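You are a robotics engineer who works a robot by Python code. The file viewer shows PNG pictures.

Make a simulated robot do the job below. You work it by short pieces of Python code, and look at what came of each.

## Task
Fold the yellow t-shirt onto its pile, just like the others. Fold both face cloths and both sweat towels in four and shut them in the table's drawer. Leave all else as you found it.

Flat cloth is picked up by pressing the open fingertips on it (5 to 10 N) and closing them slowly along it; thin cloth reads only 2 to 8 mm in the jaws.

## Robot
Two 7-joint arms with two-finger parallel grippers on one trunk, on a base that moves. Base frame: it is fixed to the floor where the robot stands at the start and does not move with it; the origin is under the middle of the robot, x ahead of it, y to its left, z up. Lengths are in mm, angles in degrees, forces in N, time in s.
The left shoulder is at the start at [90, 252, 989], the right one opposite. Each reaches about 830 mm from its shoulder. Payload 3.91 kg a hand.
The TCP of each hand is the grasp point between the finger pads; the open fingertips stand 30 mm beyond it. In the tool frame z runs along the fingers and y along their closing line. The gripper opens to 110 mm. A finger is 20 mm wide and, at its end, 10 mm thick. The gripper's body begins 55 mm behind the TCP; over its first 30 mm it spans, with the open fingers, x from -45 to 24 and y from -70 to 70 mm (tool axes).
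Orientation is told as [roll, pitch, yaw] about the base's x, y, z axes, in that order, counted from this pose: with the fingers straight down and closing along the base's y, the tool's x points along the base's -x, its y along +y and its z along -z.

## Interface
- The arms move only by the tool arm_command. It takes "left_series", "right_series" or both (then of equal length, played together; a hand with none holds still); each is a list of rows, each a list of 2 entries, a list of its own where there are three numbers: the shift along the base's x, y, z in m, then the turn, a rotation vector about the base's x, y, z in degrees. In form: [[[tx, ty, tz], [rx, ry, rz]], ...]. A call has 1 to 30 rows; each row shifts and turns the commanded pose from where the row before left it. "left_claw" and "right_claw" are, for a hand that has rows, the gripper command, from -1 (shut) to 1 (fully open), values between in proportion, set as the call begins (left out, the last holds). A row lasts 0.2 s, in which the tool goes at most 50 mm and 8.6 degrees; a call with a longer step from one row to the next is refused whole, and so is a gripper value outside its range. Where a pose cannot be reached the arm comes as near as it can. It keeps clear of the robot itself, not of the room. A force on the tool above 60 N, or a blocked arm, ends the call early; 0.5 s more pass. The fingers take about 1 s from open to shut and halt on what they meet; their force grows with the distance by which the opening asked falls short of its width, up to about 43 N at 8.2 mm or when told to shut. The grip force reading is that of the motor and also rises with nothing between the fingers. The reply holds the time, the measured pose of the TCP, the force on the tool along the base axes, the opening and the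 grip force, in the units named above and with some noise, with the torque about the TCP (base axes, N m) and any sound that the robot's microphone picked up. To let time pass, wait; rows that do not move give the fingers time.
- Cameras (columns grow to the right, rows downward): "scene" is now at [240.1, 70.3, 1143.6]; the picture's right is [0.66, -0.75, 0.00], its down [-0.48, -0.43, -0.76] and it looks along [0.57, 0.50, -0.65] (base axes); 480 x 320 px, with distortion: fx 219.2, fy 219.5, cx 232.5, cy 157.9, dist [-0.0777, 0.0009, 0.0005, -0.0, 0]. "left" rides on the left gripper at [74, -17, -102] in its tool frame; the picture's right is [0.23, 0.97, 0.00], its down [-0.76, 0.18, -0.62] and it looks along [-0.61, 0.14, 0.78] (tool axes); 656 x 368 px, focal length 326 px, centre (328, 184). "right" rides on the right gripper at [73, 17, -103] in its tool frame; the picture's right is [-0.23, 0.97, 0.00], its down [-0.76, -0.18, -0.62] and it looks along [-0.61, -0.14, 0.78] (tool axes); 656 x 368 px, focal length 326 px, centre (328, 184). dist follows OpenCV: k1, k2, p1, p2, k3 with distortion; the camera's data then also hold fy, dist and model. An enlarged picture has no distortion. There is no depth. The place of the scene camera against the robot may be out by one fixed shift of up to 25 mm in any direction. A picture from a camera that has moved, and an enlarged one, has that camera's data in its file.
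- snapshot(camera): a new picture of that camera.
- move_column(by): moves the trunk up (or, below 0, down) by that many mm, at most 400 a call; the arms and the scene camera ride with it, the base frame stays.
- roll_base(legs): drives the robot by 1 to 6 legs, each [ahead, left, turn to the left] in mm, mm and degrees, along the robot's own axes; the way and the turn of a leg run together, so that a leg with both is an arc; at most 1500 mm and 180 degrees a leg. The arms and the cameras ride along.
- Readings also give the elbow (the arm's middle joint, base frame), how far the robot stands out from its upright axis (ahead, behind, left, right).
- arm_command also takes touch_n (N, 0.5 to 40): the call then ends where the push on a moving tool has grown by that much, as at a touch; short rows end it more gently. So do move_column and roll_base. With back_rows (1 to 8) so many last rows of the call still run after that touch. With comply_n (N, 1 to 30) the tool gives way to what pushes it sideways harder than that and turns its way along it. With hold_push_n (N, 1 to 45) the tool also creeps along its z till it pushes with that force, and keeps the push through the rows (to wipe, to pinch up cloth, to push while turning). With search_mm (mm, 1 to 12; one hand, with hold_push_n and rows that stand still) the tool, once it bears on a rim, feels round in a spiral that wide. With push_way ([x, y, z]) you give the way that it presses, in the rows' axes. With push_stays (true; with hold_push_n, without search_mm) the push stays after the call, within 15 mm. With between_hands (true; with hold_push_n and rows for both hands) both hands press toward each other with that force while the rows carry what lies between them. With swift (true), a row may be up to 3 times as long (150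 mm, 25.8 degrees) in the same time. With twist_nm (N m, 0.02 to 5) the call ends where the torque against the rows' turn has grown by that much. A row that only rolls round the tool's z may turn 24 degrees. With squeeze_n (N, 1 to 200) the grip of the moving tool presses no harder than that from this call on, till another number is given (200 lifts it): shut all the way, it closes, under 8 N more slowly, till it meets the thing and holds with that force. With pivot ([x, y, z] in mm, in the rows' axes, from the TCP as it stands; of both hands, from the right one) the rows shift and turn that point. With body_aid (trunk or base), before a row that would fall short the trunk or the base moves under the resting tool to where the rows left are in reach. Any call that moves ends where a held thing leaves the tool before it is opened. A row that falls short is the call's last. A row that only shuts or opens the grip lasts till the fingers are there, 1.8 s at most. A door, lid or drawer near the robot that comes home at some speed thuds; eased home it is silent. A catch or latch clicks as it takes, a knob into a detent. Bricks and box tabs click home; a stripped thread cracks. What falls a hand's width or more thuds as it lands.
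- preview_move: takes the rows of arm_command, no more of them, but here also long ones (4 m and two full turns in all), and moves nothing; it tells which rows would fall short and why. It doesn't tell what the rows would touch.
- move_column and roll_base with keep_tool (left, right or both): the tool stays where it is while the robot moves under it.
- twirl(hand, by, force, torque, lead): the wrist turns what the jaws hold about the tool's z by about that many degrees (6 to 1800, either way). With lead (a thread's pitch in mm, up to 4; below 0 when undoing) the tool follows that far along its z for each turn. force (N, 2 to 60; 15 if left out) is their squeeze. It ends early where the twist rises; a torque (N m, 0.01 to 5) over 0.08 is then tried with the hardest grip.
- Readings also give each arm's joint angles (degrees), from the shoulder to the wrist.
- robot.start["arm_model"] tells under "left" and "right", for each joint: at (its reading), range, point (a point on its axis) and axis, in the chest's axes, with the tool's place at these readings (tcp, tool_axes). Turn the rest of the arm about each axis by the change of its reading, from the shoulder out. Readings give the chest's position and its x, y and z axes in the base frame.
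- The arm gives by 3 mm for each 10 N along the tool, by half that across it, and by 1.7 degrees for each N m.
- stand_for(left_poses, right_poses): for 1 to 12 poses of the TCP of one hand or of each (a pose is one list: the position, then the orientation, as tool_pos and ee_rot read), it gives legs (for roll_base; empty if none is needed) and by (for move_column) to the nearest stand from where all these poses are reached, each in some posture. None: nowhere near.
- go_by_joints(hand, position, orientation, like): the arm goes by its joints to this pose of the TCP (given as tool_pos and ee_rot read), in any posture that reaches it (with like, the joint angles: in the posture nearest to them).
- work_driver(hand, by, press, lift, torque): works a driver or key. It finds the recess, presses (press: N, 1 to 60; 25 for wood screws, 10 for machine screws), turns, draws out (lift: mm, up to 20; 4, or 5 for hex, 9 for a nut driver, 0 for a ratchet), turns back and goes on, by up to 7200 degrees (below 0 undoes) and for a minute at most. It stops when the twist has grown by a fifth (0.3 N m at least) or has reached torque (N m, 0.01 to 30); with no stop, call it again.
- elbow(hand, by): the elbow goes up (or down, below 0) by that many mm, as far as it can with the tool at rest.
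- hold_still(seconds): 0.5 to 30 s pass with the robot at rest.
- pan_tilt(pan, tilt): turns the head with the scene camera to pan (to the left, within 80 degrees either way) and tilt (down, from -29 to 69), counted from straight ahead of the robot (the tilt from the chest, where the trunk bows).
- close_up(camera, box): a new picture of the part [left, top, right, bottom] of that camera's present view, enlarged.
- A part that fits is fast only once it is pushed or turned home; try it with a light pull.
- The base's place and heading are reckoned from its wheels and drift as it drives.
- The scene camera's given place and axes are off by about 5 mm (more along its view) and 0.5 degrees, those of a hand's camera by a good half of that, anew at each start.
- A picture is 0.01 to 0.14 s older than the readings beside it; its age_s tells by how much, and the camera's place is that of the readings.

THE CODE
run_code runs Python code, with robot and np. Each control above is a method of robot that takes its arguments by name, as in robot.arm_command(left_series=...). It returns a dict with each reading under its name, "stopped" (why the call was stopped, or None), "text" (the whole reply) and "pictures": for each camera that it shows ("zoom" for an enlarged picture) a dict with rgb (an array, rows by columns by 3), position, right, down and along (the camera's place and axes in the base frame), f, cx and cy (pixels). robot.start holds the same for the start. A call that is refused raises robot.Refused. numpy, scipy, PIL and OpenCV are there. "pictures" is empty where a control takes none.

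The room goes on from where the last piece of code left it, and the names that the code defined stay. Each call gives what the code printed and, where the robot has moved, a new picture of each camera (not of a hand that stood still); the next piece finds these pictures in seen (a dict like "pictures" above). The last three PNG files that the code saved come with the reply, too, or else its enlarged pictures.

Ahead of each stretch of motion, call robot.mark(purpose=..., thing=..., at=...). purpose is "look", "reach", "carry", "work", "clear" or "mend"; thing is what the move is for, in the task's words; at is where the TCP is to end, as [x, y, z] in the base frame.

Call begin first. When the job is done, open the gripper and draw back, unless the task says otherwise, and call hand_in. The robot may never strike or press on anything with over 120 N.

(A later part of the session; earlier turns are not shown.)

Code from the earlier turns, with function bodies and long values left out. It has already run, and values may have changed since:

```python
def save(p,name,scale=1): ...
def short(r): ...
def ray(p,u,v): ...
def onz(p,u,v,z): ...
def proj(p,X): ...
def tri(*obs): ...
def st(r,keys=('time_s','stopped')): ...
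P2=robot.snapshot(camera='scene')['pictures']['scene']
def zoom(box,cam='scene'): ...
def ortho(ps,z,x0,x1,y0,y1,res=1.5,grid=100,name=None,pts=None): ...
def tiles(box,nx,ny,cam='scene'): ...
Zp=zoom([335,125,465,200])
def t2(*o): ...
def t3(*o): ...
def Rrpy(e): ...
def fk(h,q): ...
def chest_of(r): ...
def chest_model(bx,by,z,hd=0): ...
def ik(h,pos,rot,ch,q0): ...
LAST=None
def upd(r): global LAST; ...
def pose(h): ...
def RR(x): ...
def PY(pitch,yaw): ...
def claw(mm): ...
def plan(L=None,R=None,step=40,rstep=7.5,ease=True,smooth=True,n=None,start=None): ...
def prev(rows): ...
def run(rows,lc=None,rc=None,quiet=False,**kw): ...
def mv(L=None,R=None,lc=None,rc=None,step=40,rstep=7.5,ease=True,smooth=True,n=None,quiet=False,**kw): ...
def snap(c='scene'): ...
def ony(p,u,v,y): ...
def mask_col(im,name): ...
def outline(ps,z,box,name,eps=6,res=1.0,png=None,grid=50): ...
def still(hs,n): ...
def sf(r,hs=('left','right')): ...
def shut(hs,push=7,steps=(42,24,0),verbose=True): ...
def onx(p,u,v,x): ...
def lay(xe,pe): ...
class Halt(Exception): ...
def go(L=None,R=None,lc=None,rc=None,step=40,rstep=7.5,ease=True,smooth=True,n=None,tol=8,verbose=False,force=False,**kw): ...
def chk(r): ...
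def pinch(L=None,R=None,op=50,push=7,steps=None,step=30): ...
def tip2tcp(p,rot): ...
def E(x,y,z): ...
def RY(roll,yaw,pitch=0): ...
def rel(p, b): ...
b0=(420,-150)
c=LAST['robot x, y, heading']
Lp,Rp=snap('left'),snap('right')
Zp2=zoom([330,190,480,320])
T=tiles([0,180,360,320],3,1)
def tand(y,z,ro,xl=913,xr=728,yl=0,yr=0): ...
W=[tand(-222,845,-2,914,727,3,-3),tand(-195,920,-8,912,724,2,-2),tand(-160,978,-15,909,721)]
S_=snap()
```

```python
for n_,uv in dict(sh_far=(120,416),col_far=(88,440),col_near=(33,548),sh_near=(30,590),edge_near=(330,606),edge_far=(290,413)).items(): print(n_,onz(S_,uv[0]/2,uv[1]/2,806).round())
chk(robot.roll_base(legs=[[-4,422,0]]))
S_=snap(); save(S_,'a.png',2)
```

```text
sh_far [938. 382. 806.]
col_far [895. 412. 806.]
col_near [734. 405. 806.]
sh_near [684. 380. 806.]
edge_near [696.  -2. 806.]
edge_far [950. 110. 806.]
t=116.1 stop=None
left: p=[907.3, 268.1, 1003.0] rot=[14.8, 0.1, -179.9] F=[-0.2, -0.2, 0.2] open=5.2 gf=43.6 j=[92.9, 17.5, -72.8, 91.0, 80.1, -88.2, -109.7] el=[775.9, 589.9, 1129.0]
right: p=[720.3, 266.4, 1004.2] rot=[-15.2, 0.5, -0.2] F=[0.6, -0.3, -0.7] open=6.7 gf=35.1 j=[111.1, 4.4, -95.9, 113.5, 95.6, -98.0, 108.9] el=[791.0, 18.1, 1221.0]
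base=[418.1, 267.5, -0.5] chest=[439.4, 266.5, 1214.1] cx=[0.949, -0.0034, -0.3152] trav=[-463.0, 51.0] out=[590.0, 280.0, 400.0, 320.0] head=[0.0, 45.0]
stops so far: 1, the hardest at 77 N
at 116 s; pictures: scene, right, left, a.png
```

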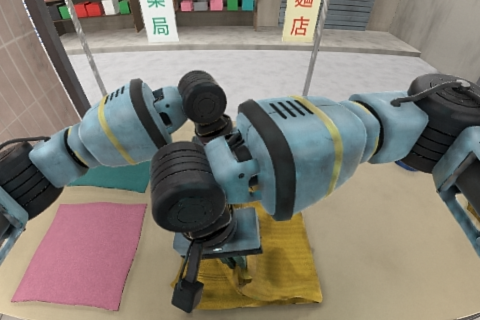

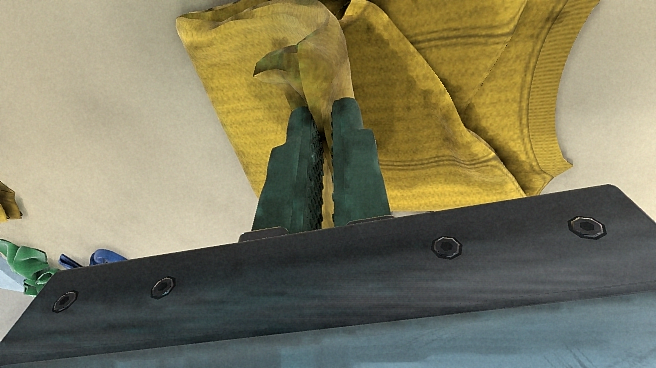

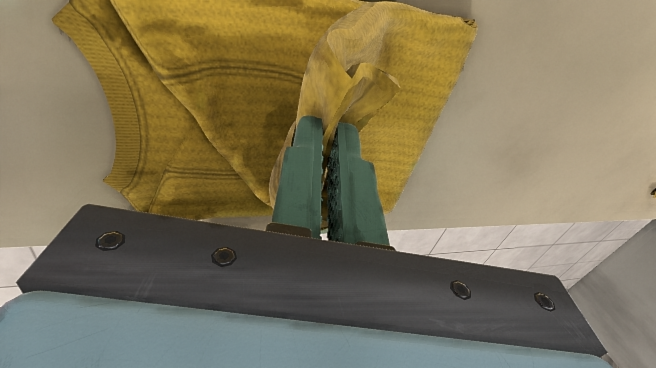

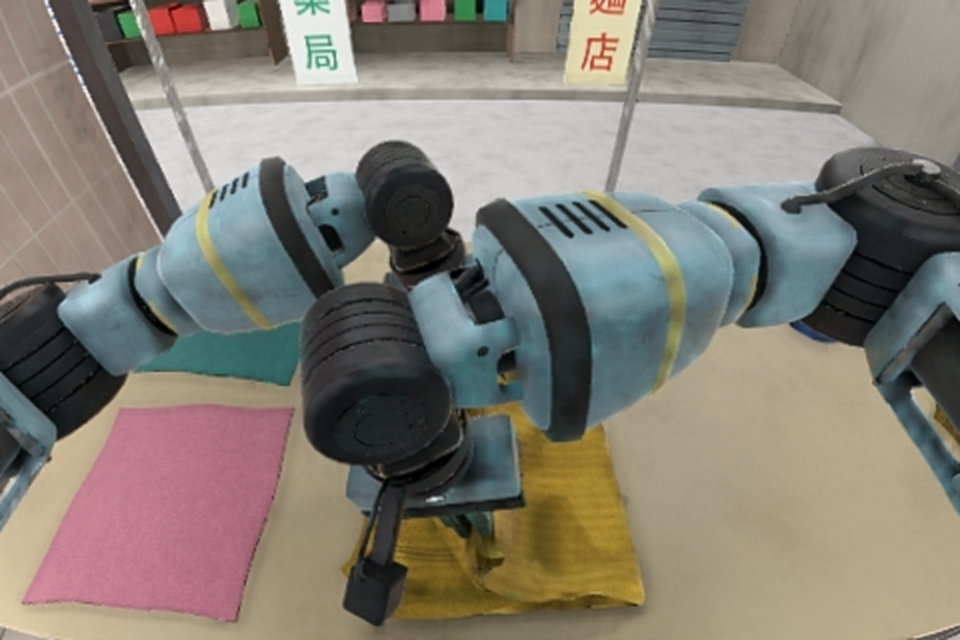

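```python
Lp,Rp=seen['left'],seen['right']
print('fold near',onz(S_,322,301,808).round(),onz(Rp,177,18,808).round(),'fold far',onz(Lp,476,23,808).round())
print('collar',onz(Lp,53,20,804).round(),onz(Lp,103,181,804).round(),onz(Rp,572,164,804).round(),'sh near',onz(Lp,132,211,806).round(),'sh far',onz(Rp,530,197,806).round())
for ro in (-40,-32,-25):
    W=[tand(295,915,(ro-15)/2,904,717),tand(330,835,ro,902,715)]
    print(ro); prev(plan(L=[w[0] for w in W],R=[w[1] for w in W],step=25))
```

```text
fold near [696.  63. 808.] [679.  68. 808.] fold far [942.  74. 808.]
collar [884. 419. 804.] [735. 413. 804.] [871. 421. 804.] sh near [694. 392. 806.] sh far [912. 391. 806.]
-40
8 rows: right hand would fall short: row 7, 8 (row 7: the arm would meet the robot's body; short by 25.0 mm and 3.0 degrees; no clear posture reaches the last pose from here; it does with the base 71.0 mm ahead and 71.0 to the left; it does with the tool turned by [11.0, 8.0, -7.0] degrees about the base axes; with body_aid the robot looks for a place from which the rows are in reach)
-32
8 rows: right hand would fall short: row 7 (row 7: the arm would meet the robot's body; short by 10.0 mm and 1.0 degrees; another posture of the arm reaches the last pose; with body_aid the robot looks for a place from which the rows are in reach)
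-25
8 rows: every row is in reach
at 116 s; pictures: scene
```

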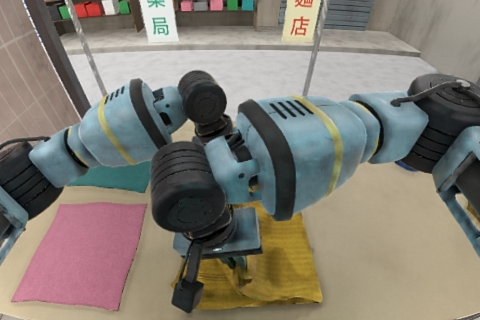

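```python
W=[tand(290,915,-20,906,719),tand(326,834,-25,905,718)]
go(L=[w[0] for w in W],R=[w[1] for w in W],step=25)
S_=snap(); save(S_,'a.png',2)
```

```text
t=118.7 stop=None l: p=[904.8, 338.3, 861.8] F=[0.0, 0.2, 0.9] o=5.0 gf=42.7 | r: p=[718.0, 339.3, 861.3] F=[0.7, -0.3, -0.1] o=6.7 gf=34.2
at 119 s; pictures: scene, right, left, a.png
```

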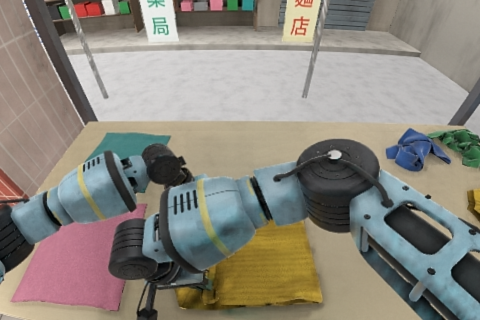

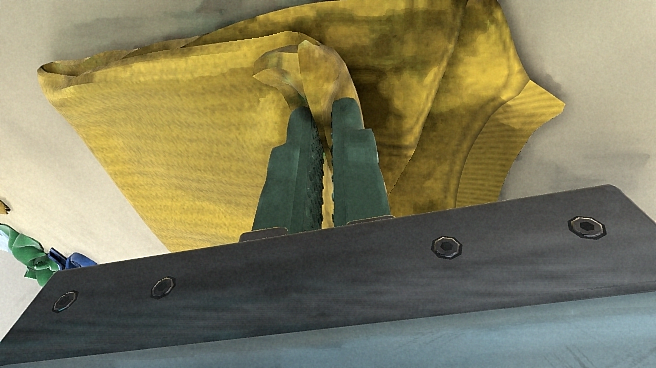

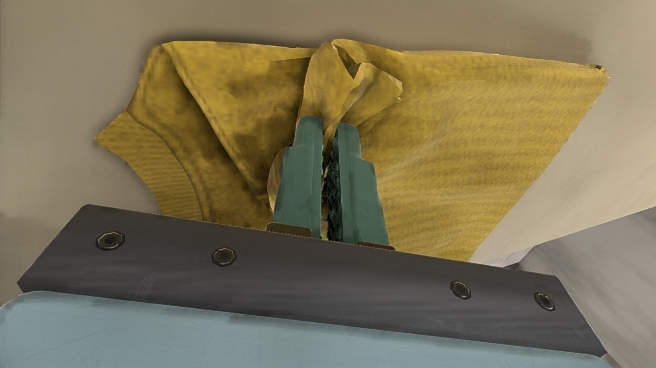

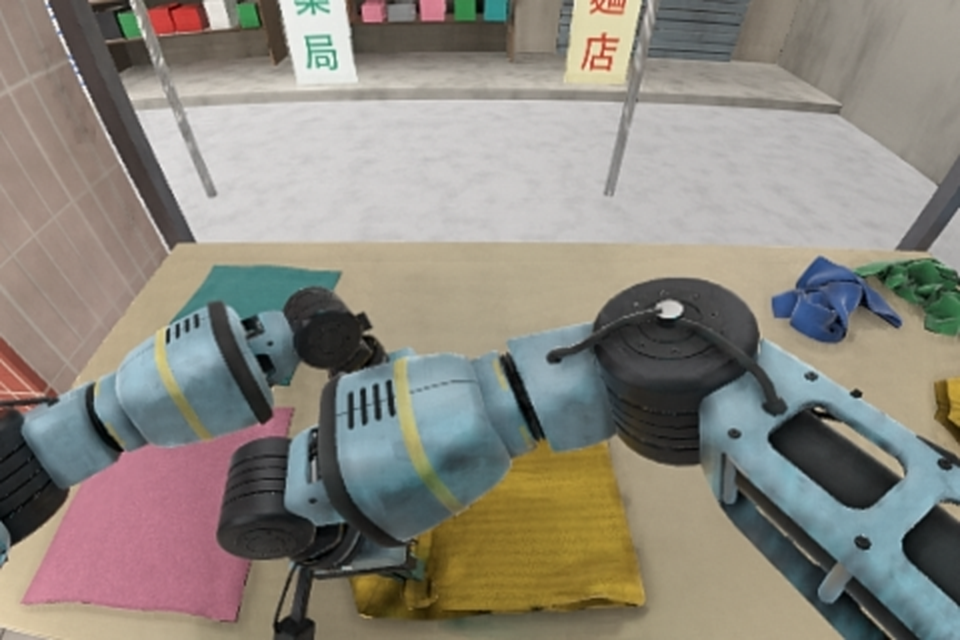

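```python
robot.mark(purpose='clear',thing='yellow t-shirt',at=[905,400,930])
W=[tand(340,836,-20,905,718)]
go(L=[w[0] for w in W],R=[w[1] for w in W],lc=36,rc=36,n=3)
W=[tand(375,838,-8,905,718),tand(412,842,5,905,718),tand(405,880,5,905,718),tand(300,905,0,908,722)]
go(L=[w[0] for w in W],R=[w[1] for w in W],step=25)
S_=snap(); save(S_,'a.png',2)
```

```text
t=119.6 stop=None l: p=[904.7, 350.3, 864.2] F=[0.3, -0.1, 0.4] o=36.2 gf=0.2 | r: p=[718.2, 350.5, 863.8] F=[0.1, -0.2, -0.4] o=35.6 gf=0.0
t=122.5 stop=None l: p=[908.5, 299.9, 934.7] F=[0.0, 0.0, -0.2] o=36.2 gf=0.0 | r: p=[721.6, 299.3, 935.2] F=[0.4, -0.3, -0.4] o=35.6 gf=0.0
at 122 s; pictures: scene, right, left, a.png
```

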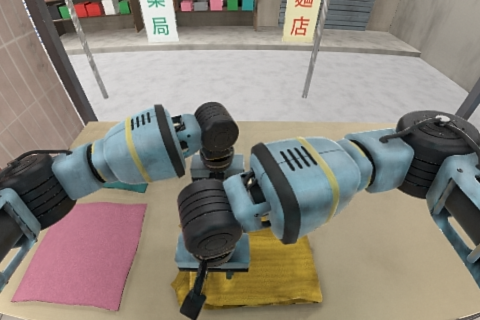

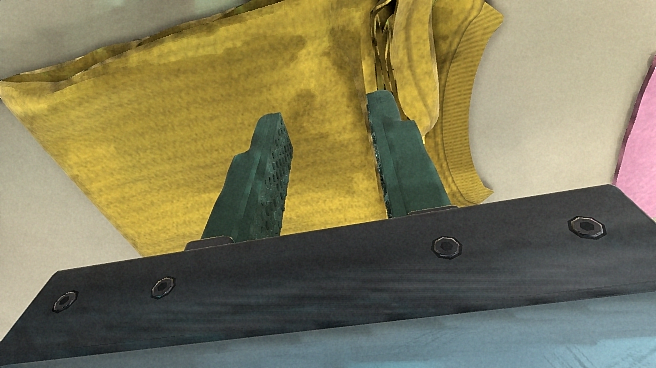

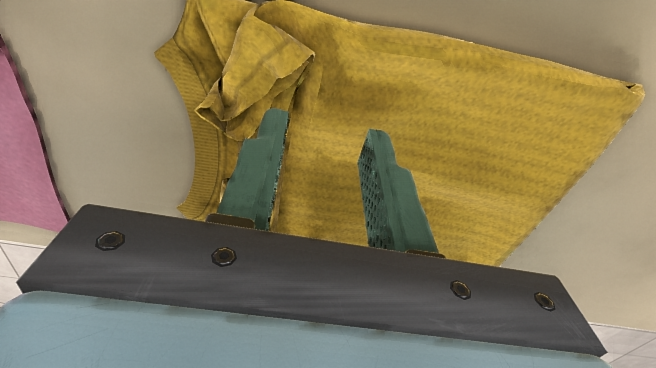

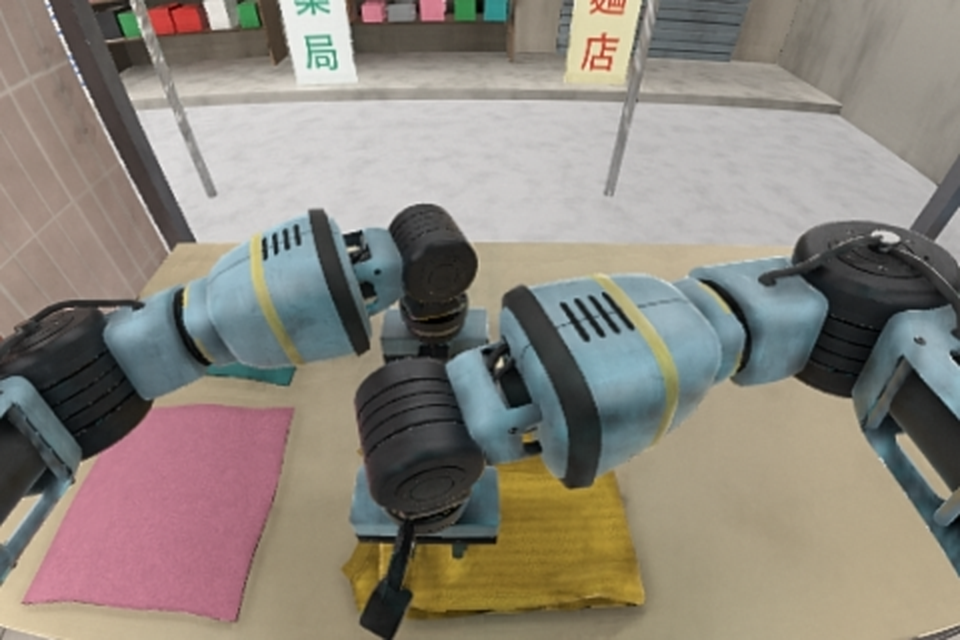

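```python
save(zoom([130,0,400,230],'left'),'a.png',1.4); save(zoom([300,0,560,230],'right'),'b.png',1.4)
ortho([seen['left']],812,650,1000,30,460,res=0.6,grid=50,name='c.png')
```

```text
at 122 s; pictures: a.png, b.png, c.png
```

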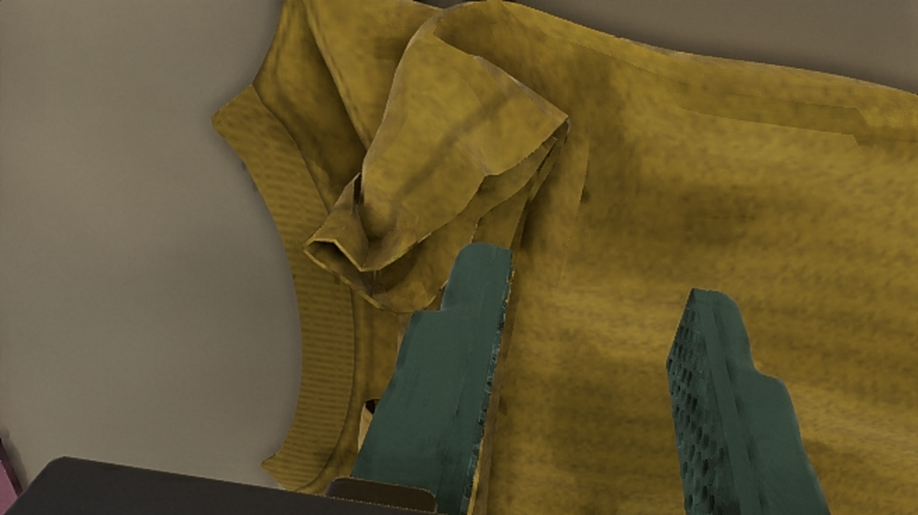

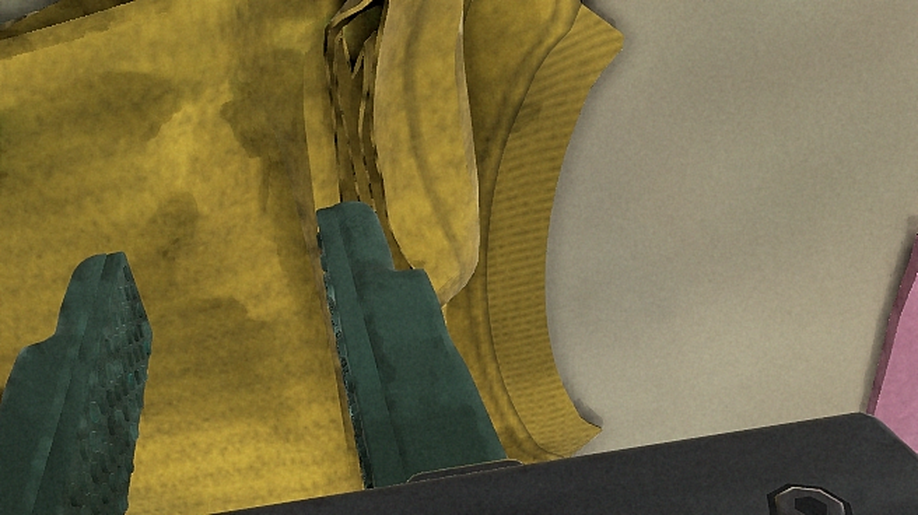

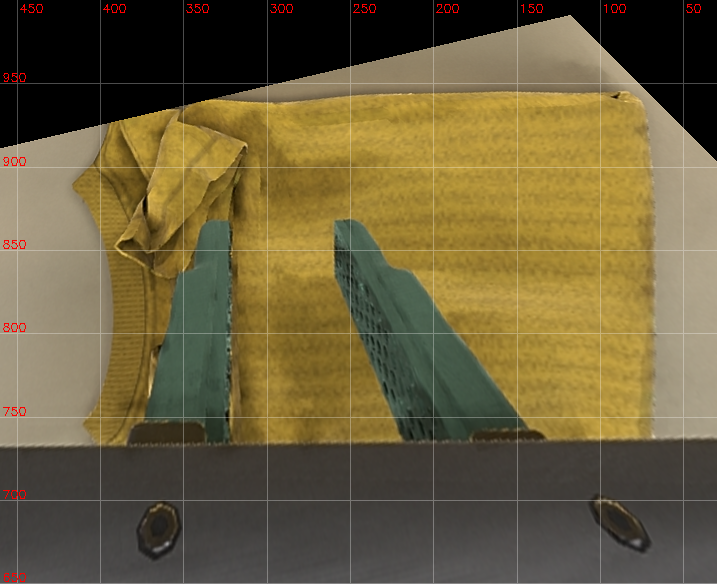

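```python
robot.mark(purpose='reach',thing='yellow t-shirt',at=[913,88,842])
chk(robot.roll_base(legs=[[0,-175,0.5]]))
Lp,Rp=snap('left'),snap('right')
ortho([Lp],810,680,1020,-20,260,res=0.6,grid=50,name='a.png'); ortho([Rp],810,620,960,-20,260,res=0.6,grid=50,name='b.png')
bx,by=LAST['robot x, y, heading'][:2]
def duo(c,ang,half,roll=0):
    "ang 0: left far; 180: right far. c = middle of the fingertips"
    d=np.array([np.cos(np.radians(ang)),np.sin(np.radians(ang)),0])*half
    a=RY(roll,-180+ang); b=RY(roll,ang)
    return (tip2tcp(np.array(c)+d,a),a),(tip2tcp(np.array(c)-d,b),b)
def both(W): return dict(L=[w[0] for w in W],R=[w[1] for w in W])
for xc in (440,470):
    W=[duo([bx+xc,by,1190],0,101)]+[duo([bx+xc,by,1190],a,101) for a in range(30,181,30)]
    print(xc); prev(plan(**both(W)))
```

```text
t=124.8 stop=None
left: p=[907.8, 125.0, 934.9] rot=[-0.4, -0.3, -179.4] F=[0.1, 0.0, 0.3] open=36.2 gf=0.0 j=[89.9, 14.9, -79.1, 86.3, 72.0, -95.1, -110.9] el=[770.0, 397.9, 1110.0]
right: p=[721.3, 123.3, 935.1] rot=[0.1, 0.4, 0.3] F=[0.2, 0.4, -0.1] open=35.6 gf=0.1 j=[103.0, 7.2, -100.3, 114.4, 80.8, -82.0, 108.4] el=[792.1, -175.0, 1170.9]
base=[414.8, 86.5, 0.3] chest=[439.4, 87.9, 1214.4] cx=[0.9492, 0.0062, -0.3146] trav=[-464.0, 51.0] out=[590.0, 280.0, 380.0, 330.0] head=[0.0, 45.0]
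stops so far: 1, the hardest at 77 N
440
42 rows: every row is in reach
470
42 rows: every row is in reach
at 125 s; pictures: scene, right, left, a.png, b.png
```

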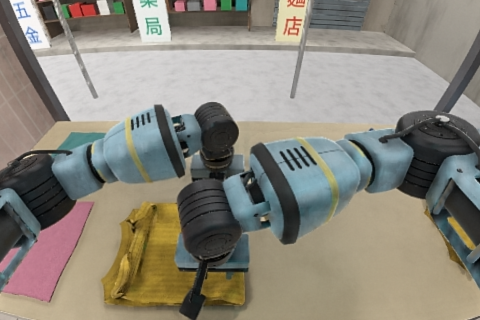

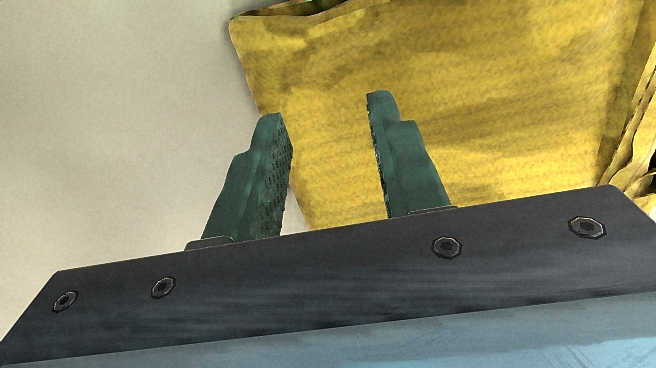

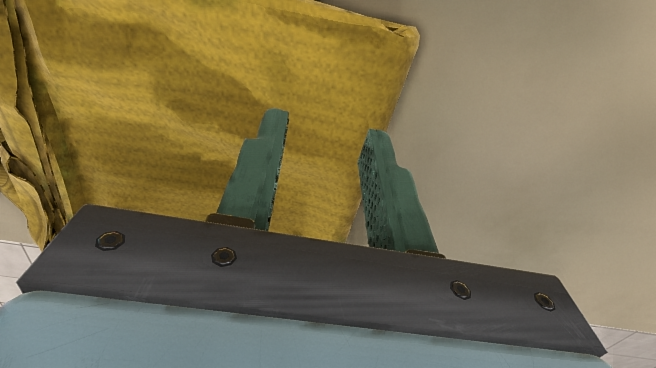

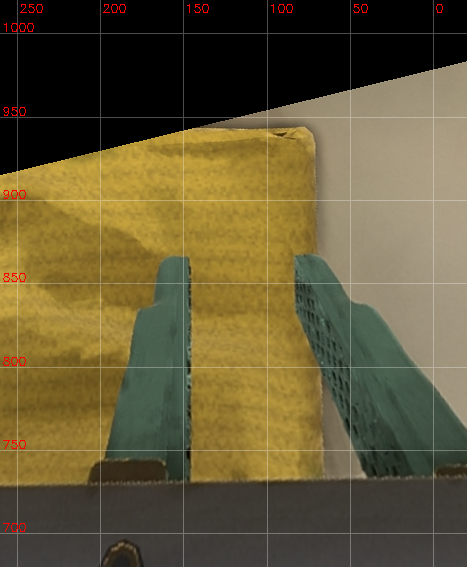

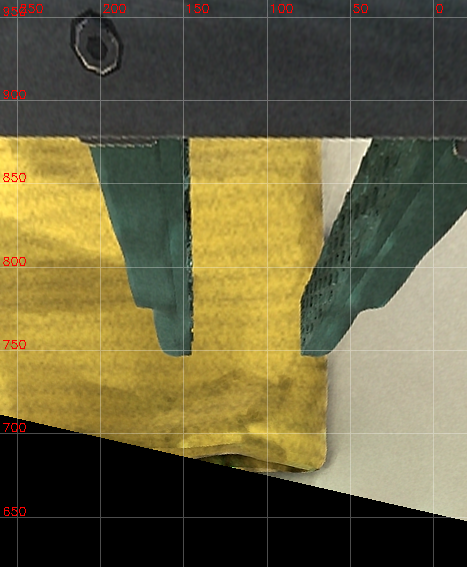

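```python
a=RY(10,-180); b=RY(10,0)
pinch(L=[(tip2tcp([910,92,850],a),a),(tip2tcp([910,92,818],a),a)],R=[(tip2tcp([712,85,850],b),b),(tip2tcp([712,85,818],b),b)],op=52)
save(zoom([200,20,460,200],'left'),'b.png',1.2); save(zoom([200,10,460,190],'right'),'c.png',1.2)
```

```text
t=126.9 stop=None l: p=[909.7, 87.1, 847.3] F=[-0.1, -0.5, 0.1] o=52.0 gf=0.2 | r: p=[712.0, 78.8, 847.9] F=[0.5, 0.3, -0.1] o=51.7 gf=0.0
t=128.3 stop=None l: p=[909.8, 88.3, 836.8] F=[-0.4, -0.6, 1.0] o=52.0 gf=0.0 | r: p=[712.1, 80.1, 838.3] F=[0.5, -0.1, 0.3] o=51.7 gf=0.0
t=129.1 stop=None l: p=[909.5, 88.9, 835.7] F=[-0.4, -0.2, 9.1] o=51.8 gf=0.1 | r: p=[711.6, 80.9, 835.6] F=[-0.8, -1.4, 9.2] o=51.7 gf=0.1
t=132.2 stop=None l: p=[909.4, 89.3, 839.4] F=[-2.5, 1.3, 7.1] o=7.0 gf=38.5 | r: p=[711.4, 82.4, 839.6] F=[1.1, 2.0, 7.7] o=7.4 gf=25.1
at 132 s; pictures: scene, right, left, b.png, c.png
```

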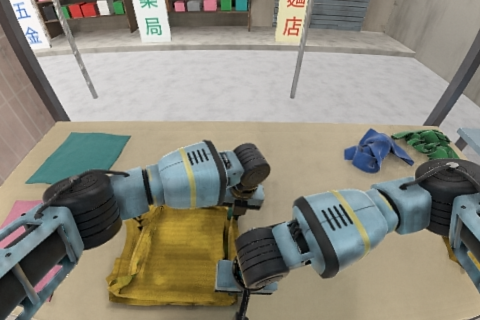

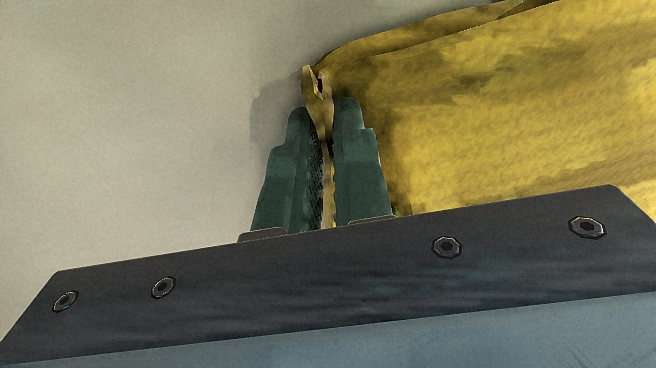

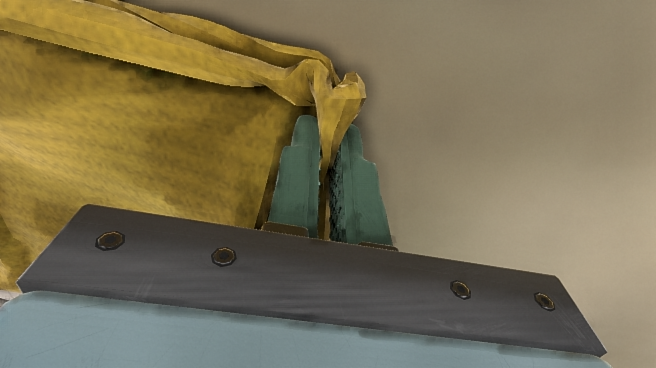

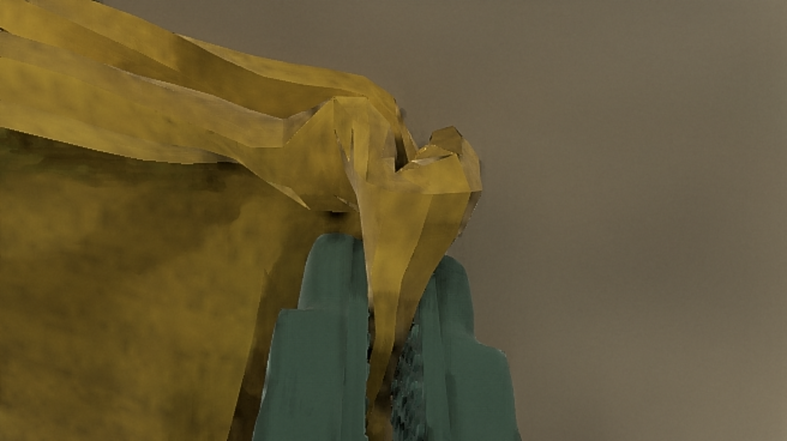

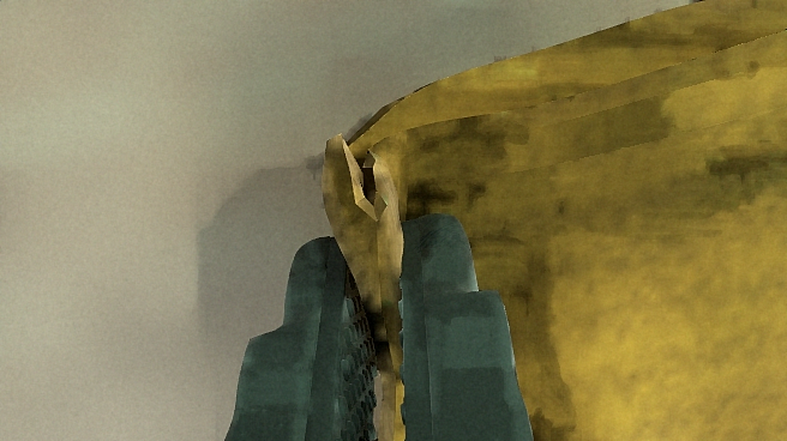

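```python
robot.mark(purpose='carry',thing='yellow t-shirt',at=[820,-830,880])
W=[duo([811,100,860],-1.5,99.5,8),duo([820,150,980],0,99.5,0),duo([840,165,1100],0,99.5,0),duo([855,130,1190],0,99.5,0)]
go(**both(W),step=28)
S_=snap(); save(S_,'a.png',2)
```

```text
t=135.9 stop=None l: p=[954.4, 129.7, 1216.2] F=[-0.9, 0.1, -0.7] o=6.7 gf=36.4 | r: p=[756.6, 127.6, 1216.2] F=[1.0, 0.2, -1.5] o=7.2 gf=24.7
at 136 s; pictures: scene, right, left, a.png
```

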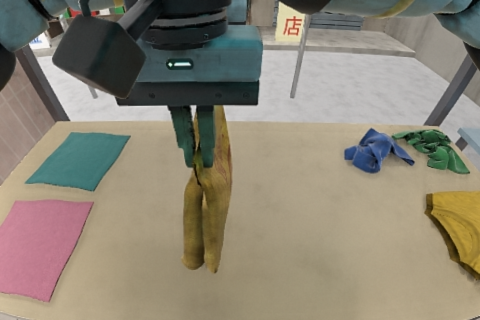

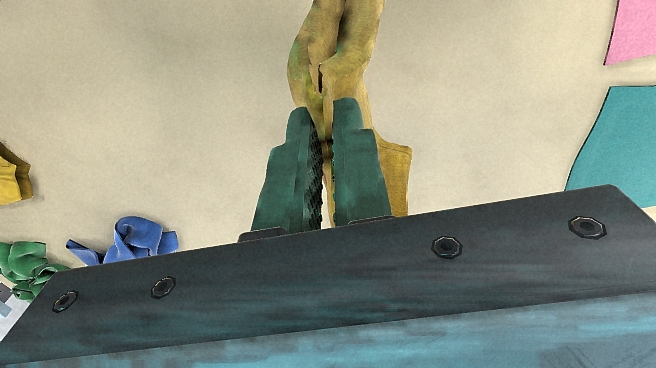

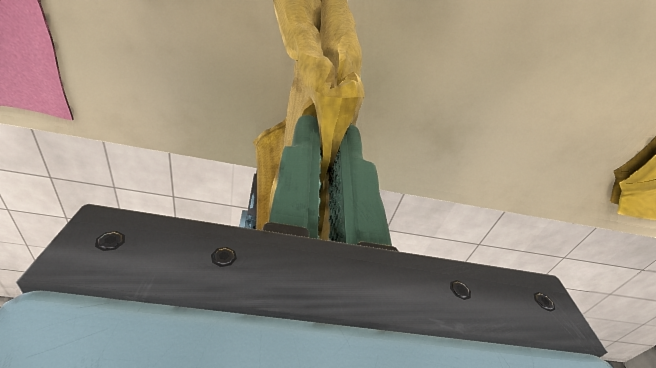

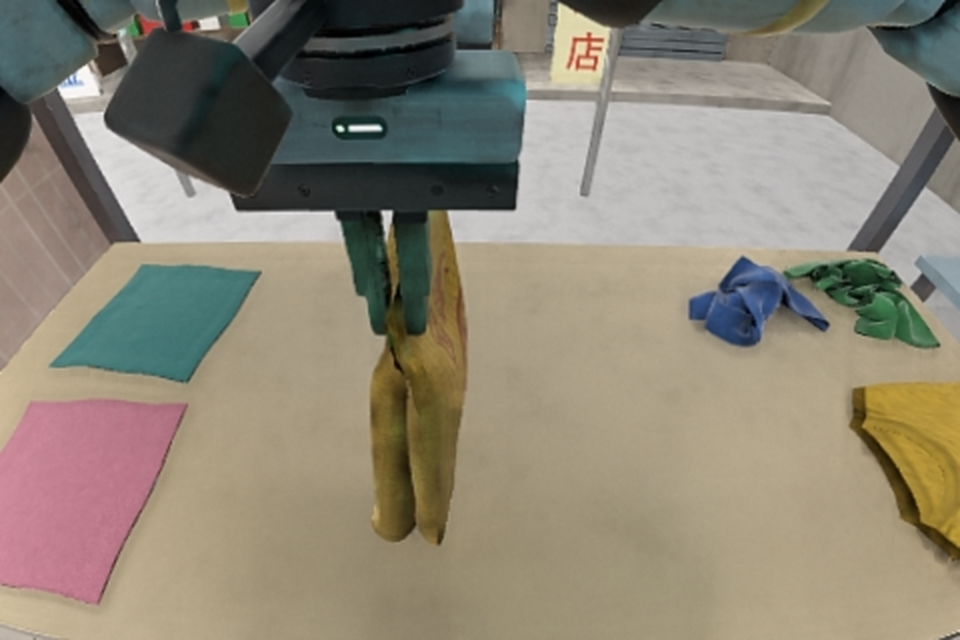

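```python
bx,by=LAST['robot x, y, heading'][:2]
W=[duo([855,130-(130-by-20)*a/90,1190],a,99.5) for a in (22.5,45,67.5,90)]
go(**both(W),rstep=7)
S_=snap(); save(zoom([120,80,360,280]),'a.png',2)
```

```text
t=140.8 stop=None l: p=[855.1, 204.8, 1220.9] F=[0.3, -2.2, -0.6] o=6.7 gf=36.3 | r: p=[854.3, 7.5, 1220.7] F=[0.2, 1.8, -1.2] o=6.8 gf=22.9
at 141 s; pictures: scene, right, left, a.png
```

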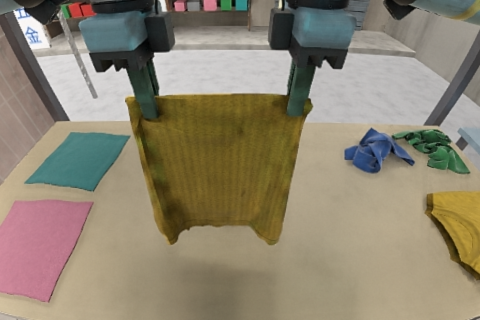

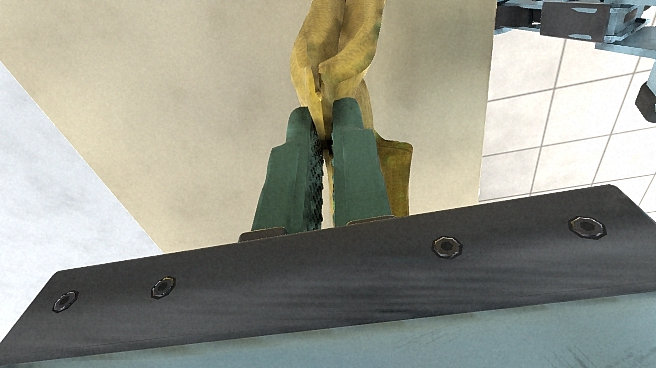

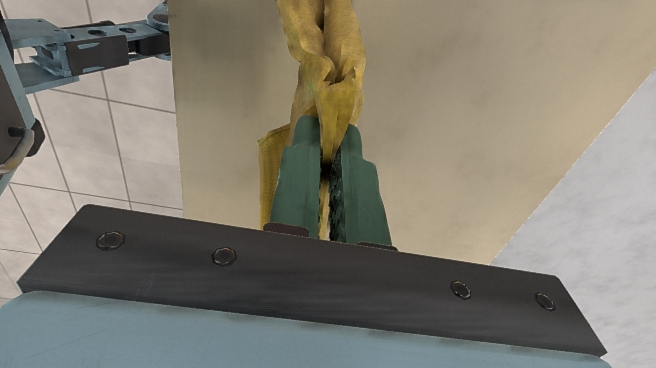

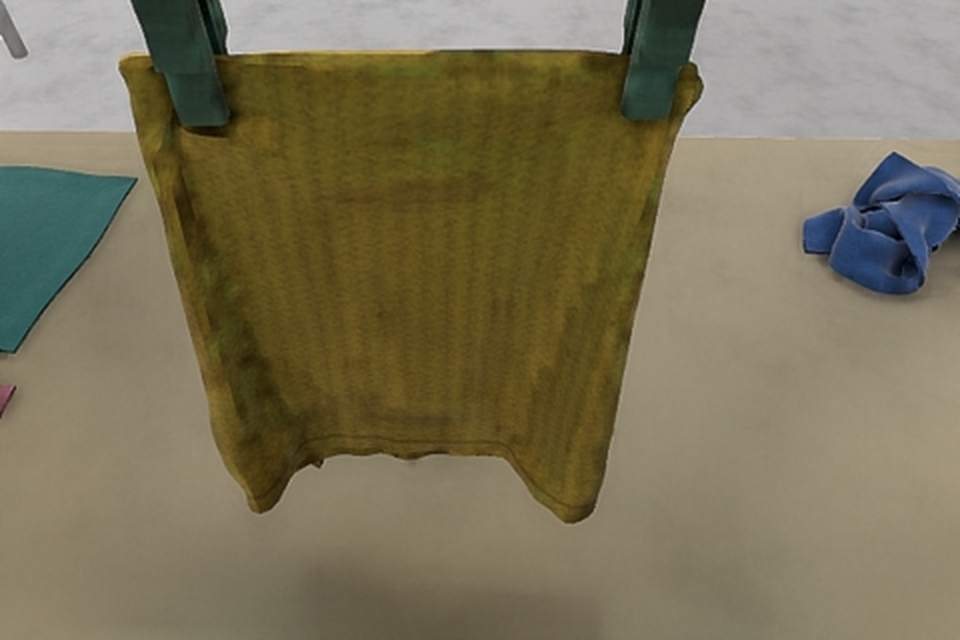

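```python
bx,by=LAST['robot x, y, heading'][:2]
def layW(xc,yoff0,r0,r1,z0=1205):
    W=[]
    for k in (0,0.25,0.5,0.75,1):
        W.append(duo([bx+xc,by+yoff0-325*k,z0-(z0-875)*k],180,98.5,r0+(r1-r0)*k))
    return W
Wr=[duo([855,by+20+(a-90)*0.5,1190+(a-90)/6],a,98.5) for a in (112.5,135,157.5,180)]
for xc,yo,r0,r1 in ((385,265,45,25),(385,240,40,20),(400,240,40,20),(370,250,40,25)):
    print(xc,yo,r0,r1); prev(plan(**both(Wr+layW(xc,yo,r0,r1))))
```

```text
385 265 45 25
31 rows: every row is in reach
385 240 40 20
30 rows: left hand would fall short: row 30 (row 30: the arm would meet the robot's body; short by 10.0 mm and 0.0 degrees; another posture of the arm reaches the last pose; with body_aid the robot looks for a place from which the rows are in reach)
400 240 40 20
30 rows: left hand would fall short: row 30 (row 30: the arm would meet the robot's body; short by 20.0 mm and 1.0 degrees; another posture of the arm reaches the last pose; with body_aid the robot looks for a place from which the rows are in reach)
370 250 40 25
30 rows: left hand would fall short: row 19, 20, 21, 22, 23, 24, 25, 26, 27, 28, 29, 30 (row 19: the arm would meet the robot's body; short by 16.0 mm and 1.0 degrees; another posture of the arm reaches the last pose; with body_aid the robot looks for a place from which the rows are in reach)
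at 142 s; pictures: scene
```

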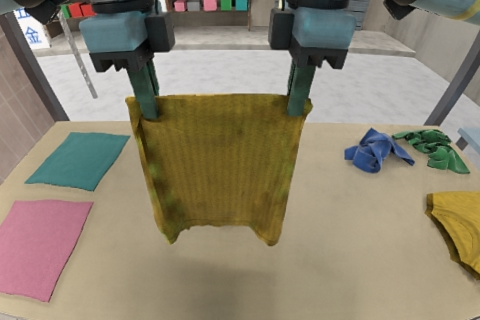

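```python
for xc,yo,r0,r1 in ((385,290,55,30),(385,300,55,35),(400,290,55,30),(400,310,60,40),(385,320,60,45),(410,280,50,30)):
    print(xc,yo,r0,r1); prev(plan(**both(Wr+layW(xc,yo,r0,r1))))
```

```text
385 290 55 30
32 rows: every row is in reach
385 300 55 35
32 rows: every row is in reach
400 290 55 30
32 rows: every row is in reach
400 310 60 40
33 rows: left hand would fall short: row 17 (row 17: the arm would meet the robot's body; short by 7.0 mm and 0.0 degrees; another posture of the arm reaches the last pose; with body_aid the robot looks for a place from which the rows are in reach)
right hand would fall short: row 9 (row 9: the arm would meet the robot's body; short by 12.0 mm and 2.0 degrees; another posture of the arm reaches the last pose; with body_aid the robot looks for a place from which the rows are in reach)
385 320 60 45
33 rows: left hand would fall short: row 16 (row 16: the arm would meet the robot's body; short by 9.0 mm and 0.0 degrees; another posture of the arm reaches the last pose; with body_aid the robot looks for a place from which the rows are in reach)
right hand would fall short: row 9 (row 9: the arm would meet the robot's body; short by 18.0 mm and 3.0 degrees; another posture of the arm reaches the last pose; with body_aid the robot looks for a place from which the rows are in reach)
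410 280 50 30
32 rows: left hand would fall short: row 16 (row 16: the arm would meet the robot's body; short by 10.0 mm and 0.0 degrees; another posture of the arm reaches the last pose; with body_aid the robot looks for a place from which the rows are in reach)
right hand would fall short: row 8, 9 (row 8: the arm would meet the robot's body; short by 21.0 mm and 4.0 degrees; another posture of the arm reaches the last pose; with body_aid the robot looks for a place from which the rows are in reach)
at 142 s; pictures: scene
```

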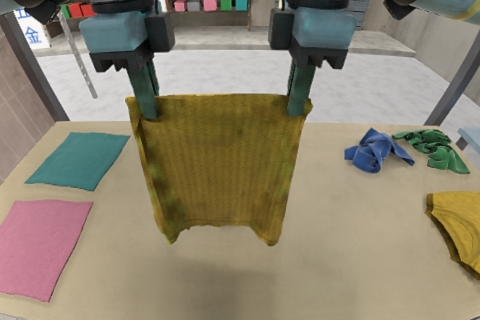

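```python
print('table leg',onz(P2,368,282,0).round(),'blue leg',onz(P2,398,280,0).round())
W=Wr+layW(390,290,55,30)[:1]
go(**both(W),rstep=7,verbose=True)
S_=snap(); save(S_,'a.png',2)
```

```text
table leg [ 639. -839.    0.] blue leg [  636. -1044.     0.]
t=146.6 stop=None
left: p=[707.7, 351.3, 1222.4] rot=[54.6, -0.4, 0.6] F=[0.8, -1.1, -1.2] open=6.5 gf=35.4 j=[166.7, 26.6, -122.0, 132.2, 122.6, -115.2, 79.9] el=[631.8, 466.0, 1462.0]
right: p=[903.3, 351.7, 1222.6] rot=[-54.9, 0.3, -179.7] F=[-2.9, 0.2, -1.2] open=6.7 gf=22.3 j=[112.1, -11.3, -69.8, 59.7, 101.8, -56.7, -112.2] el=[779.0, -70.1, 1238.1]
base=[414.8, 86.1, 0.3] chest=[440.0, 86.6, 1213.6] cx=[0.9484, 0.0062, -0.3169] trav=[-464.0, 51.0] out=[590.0, 280.0, 450.0, 320.0] head=[0.0, 45.0]
left joints allow a turn about the tool's z of: [250.0, -90.0]
right joints allow a turn about the tool's z of: [300.0, -60.0]
stops so far: 1, the hardest at 77 N
at 147 s; pictures: scene, right, left, a.png
```

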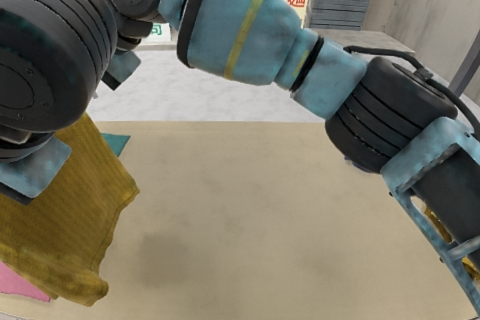

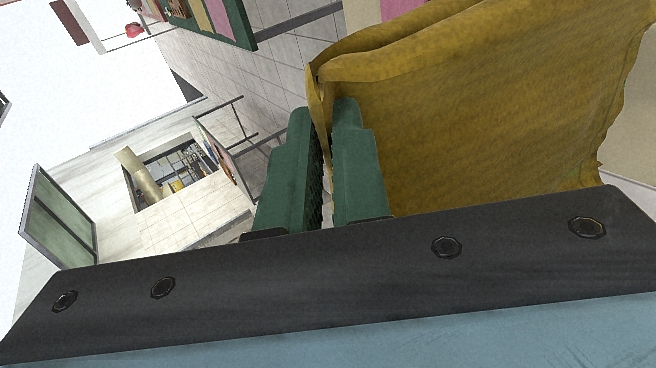

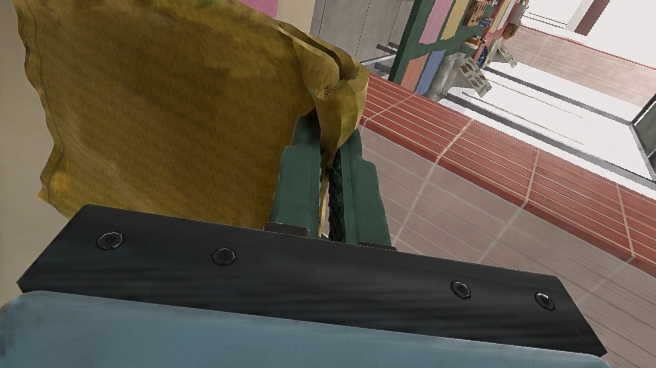

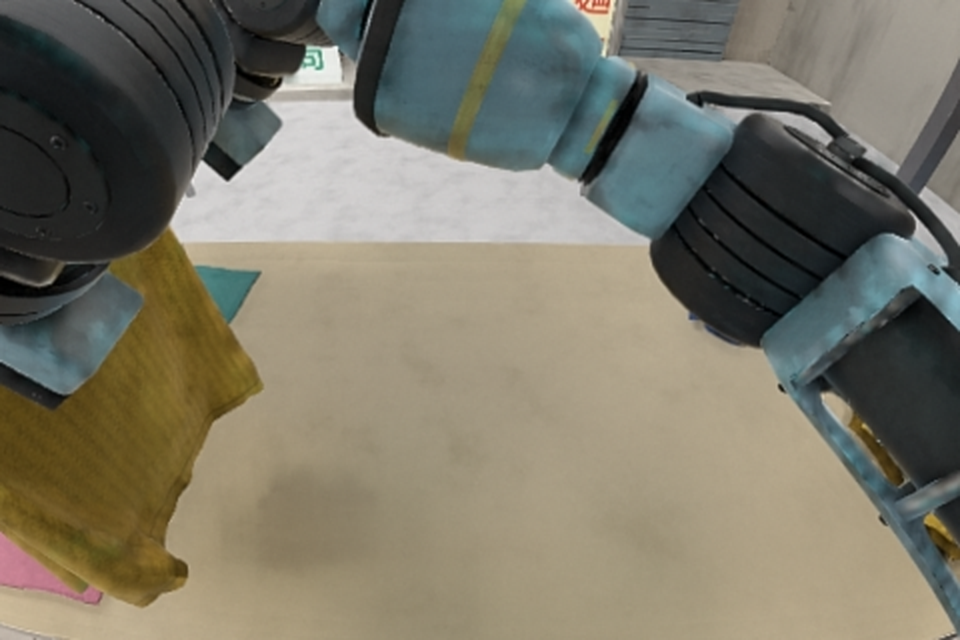

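```python
def walk_to(x,y,hd=0):
    c=LAST['robot x, y, heading']; a=np.radians(c[2]); d=np.array([x-c[0],y-c[1]])
    # an arc leg: aim along the mean heading
    am=a+np.radians(hd-c[2])/2
    u=np.array([np.cos(am)*d[0]+np.sin(am)*d[1],-np.sin(am)*d[0]+np.cos(am)*d[1]])
    return chk(robot.roll_base(legs=[[float(u[0]),float(u[1]),float(hd-c[2])]]))
walk_to(428,-775,0)
S_=snap(); save(S_,'a.png',2)
T=tiles([0,150,330,320],3,2)
ortho(T,843,620,1050,-950,-380,res=0.7,grid=50,name='b.png')
```

```text
t=160.2 stop=stopped in leg 1: the robot was blocked (the scanner: something stands in the base's way); the commanded pose is now the measured one
left: p=[722.5, -368.9, 1221.6] rot=[54.2, -0.4, -0.1] F=[0.1, -1.1, -1.3] open=6.5 gf=35.7 j=[166.7, 26.9, -122.0, 132.3, 122.4, -115.0, 79.7] el=[646.9, -252.0, 1461.0]
right: p=[916.7, -370.9, 1221.7] rot=[-54.7, 0.0, 179.9] F=[-2.5, 0.3, -1.1] open=6.7 gf=21.6 j=[112.0, -11.4, -69.8, 59.7, 101.9, -56.9, -112.2] el=[790.1, -791.1, 1237.2]
base=[429.3, -634.1, -0.1] chest=[451.7, -631.7, 1213.4] cx=[0.9485, -0.0019, -0.3168] trav=[-463.0, 51.0] out=[590.0, 280.0, 450.0, 320.0] head=[0.0, 45.0]
stops so far: 2, the hardest at 77 N
stopped in leg 1: the robot was blocked (the scanner: something stands in the base's way); the commanded pose is now the measured one
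Traceback (most recent call last):
  File "code56", line 7, in <module>
    walk_to(428,-775,0)
    ~~~~~~~^^^^^^^^^^^^
  File "code56", line 6, in walk_to
    return chk(robot.roll_base(legs=[[float(u[0]),float(u[1]),float(hd-c[2])]]))
  File "code25", line 20, in chk
    if r['stopped']: raise Halt(r['stopped'])
                     ^^^^^^^^^^^^^^^^^^^^^^^^
Halt: stopped in leg 1: the robot was blocked (the scanner: something stands in the base's way); the commanded pose is now the measured one
at 160 s; pictures: scene, right, left
```

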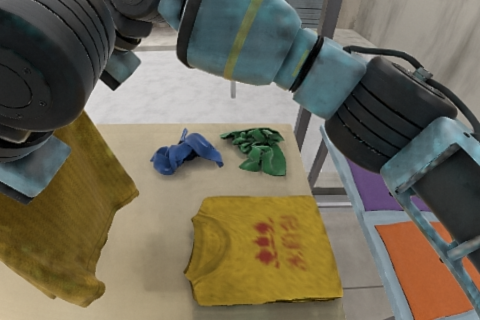

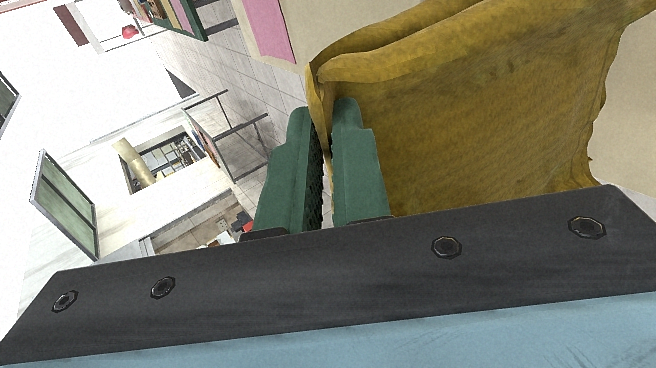

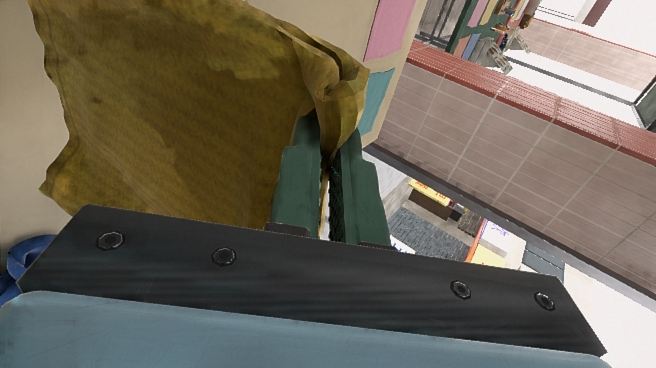

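```python
T=tiles([160,170,360,320],2,2)
pp=outline(T,843,(620,1000,-900,-450),'yellow',res=0.7,png='b.png')
S_=snap()
print(onz(S_,343,297,843).round(), 'table corner/edge',onz(S_,310,190,800).round(),onz(S_,340,300,800).round())
bx,by=LAST['robot x, y, heading'][:2]
def layS(b,r0,r1,y0=-495,y1=-830,xc=820,z0=1205,z1=872):
    W=[]
    for k in (0,0.25,0.5,0.75,1):
        W.append(duo([xc-b[0]+bx,y0+(y1-y0)*k-b[1]+by,z0-(z0-z1)*k],180,98.5,r0+(r1-r0)*k))
    return W
for b,r0,r1 in (((429,-634),25,-15),((429,-634),25,-5),((385,-685),45,5),((385,-685),45,15),((365,-715),50,15),((365,-715),50,25),((350,-750),55,30)):
    print(b,r0,r1); prev(plan(**both(layS(b,r0,r1))))
```

```text
yellow poly [[966, -552], [917, -537], [901, -522], [816, -538], [764, -521], [700, -561], [707, -741], [700, -838], [713, -871], [861, -875], [973, -864], [975, -605]] area 91047 rect (836, -698) 277 354 90.0
[ 708. -870.  843.] table corner/edge [1027. -884.  800.] [ 710. -880.  800.]
(429, -634) 25 -15
17 rows: every row is in reach
(429, -634) 25 -5
17 rows: left hand would fall short: row 16 (row 16: the arm would meet the robot's body; short by 7.0 mm and 0.0 degrees; another posture of the arm reaches the last pose; with body_aid the robot looks for a place from which the rows are in reach)
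(385, -685) 45 5
15 rows: every row is in reach
(385, -685) 45 15
16 rows: left hand would fall short: row 14, 16 (row 14: the arm would meet the robot's body; short by 25.0 mm and 2.0 degrees; no clear posture reaches the last pose from here; it does with the base -71.0 mm ahead and -71.0 to the left; it does with the tool turned by [-15.0, 0.0, 0.0] degrees about the base axes; with body_aid the robot looks for a place from which the rows are in reach)
(365, -715) 50 15
15 rows: left hand would fall short: row 15 (row 15: the arm would meet the robot's body; short by 10.0 mm and 1.0 degrees; another posture of the arm reaches the last pose; with body_aid the robot looks for a place from which the rows are in reach)
(365, -715) 50 25
15 rows: left hand would fall short: row 13, 15 (row 13: the arm would meet the robot's body; short by 30.0 mm and 2.0 degrees; no clear posture reaches the last pose from here; it does with the base -71.0 mm ahead and -71.0 to the left; it does with the tool turned by [-15.0, 0.0, 0.0] degrees about the base axes; with body_aid the robot looks for a place from which the rows are in reach)
(350, -750) 55 30
15 rows: left hand would fall short: row 13 (row 13: the arm would meet the robot's body; short by 29.0 mm and 2.0 degrees; no clear posture reaches the last pose from here; it does with the base -71.0 mm ahead and -71.0 to the left; it does with the tool turned by [-15.0, 0.0, 0.0] degrees about the base axes; with body_aid the robot looks for a place from which the rows are in reach)
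right hand would fall short: row 2 (row 2: the arm would meet the robot's body; short by 6.0 mm and 0.0 degrees; another posture of the arm reaches the last pose; with body_aid the robot looks for a place from which the rows are in reach)
at 160 s; pictures: scene, b.png
```

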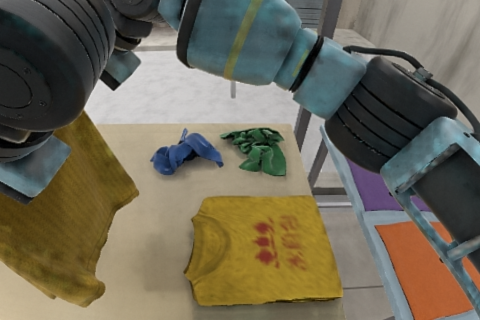

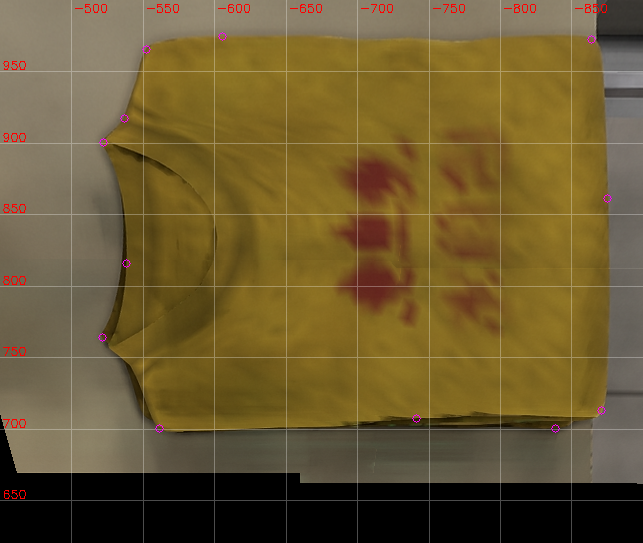

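```python
def back(p,X):
    u,v,_=proj(p,np.array(X,float)); return (p,float(u),float(v))
print('collar far',tri(back(S_,[901,-522,843]),(Zp,40,123)))
print('collar near',tri(back(S_,[760,-523,843]),(Zp,91.5,195)))
print('sh near',tri(back(S_,[699,-561,843]),(Zp,159,230.5)))
print('fold near',tri(back(S_,[711,-872,843]),(Zp,415,220)))
print('print',tri(back(S_,[876,-708,843]),(Zp,391/2,260/2)))
print('green',tri((S_,285,175),(Zp,178,62.5)))
ZZ=zoom([170,250,350,320]); save(ZZ,'a.png',2)
```

```text
collar far (array([ 916.3, -516.8,  811.8]), [2.3, 2.3])
collar near (array([ 765.8, -518.8,  814.1]), [3.1, 3.1])
sh near (array([ 698.1, -561.3,  823.3]), [5.2, 5.2])
fold near (array([ 714.3, -883.5,  820.1]), [1.7, 1.7])
print (array([ 880.6, -711.7,  828.1]), [3.2, 3.2])
green (array([1079.8, -810.4,  809.6]), [2.5, 2.5])
at 160 s; pictures: a.png
```

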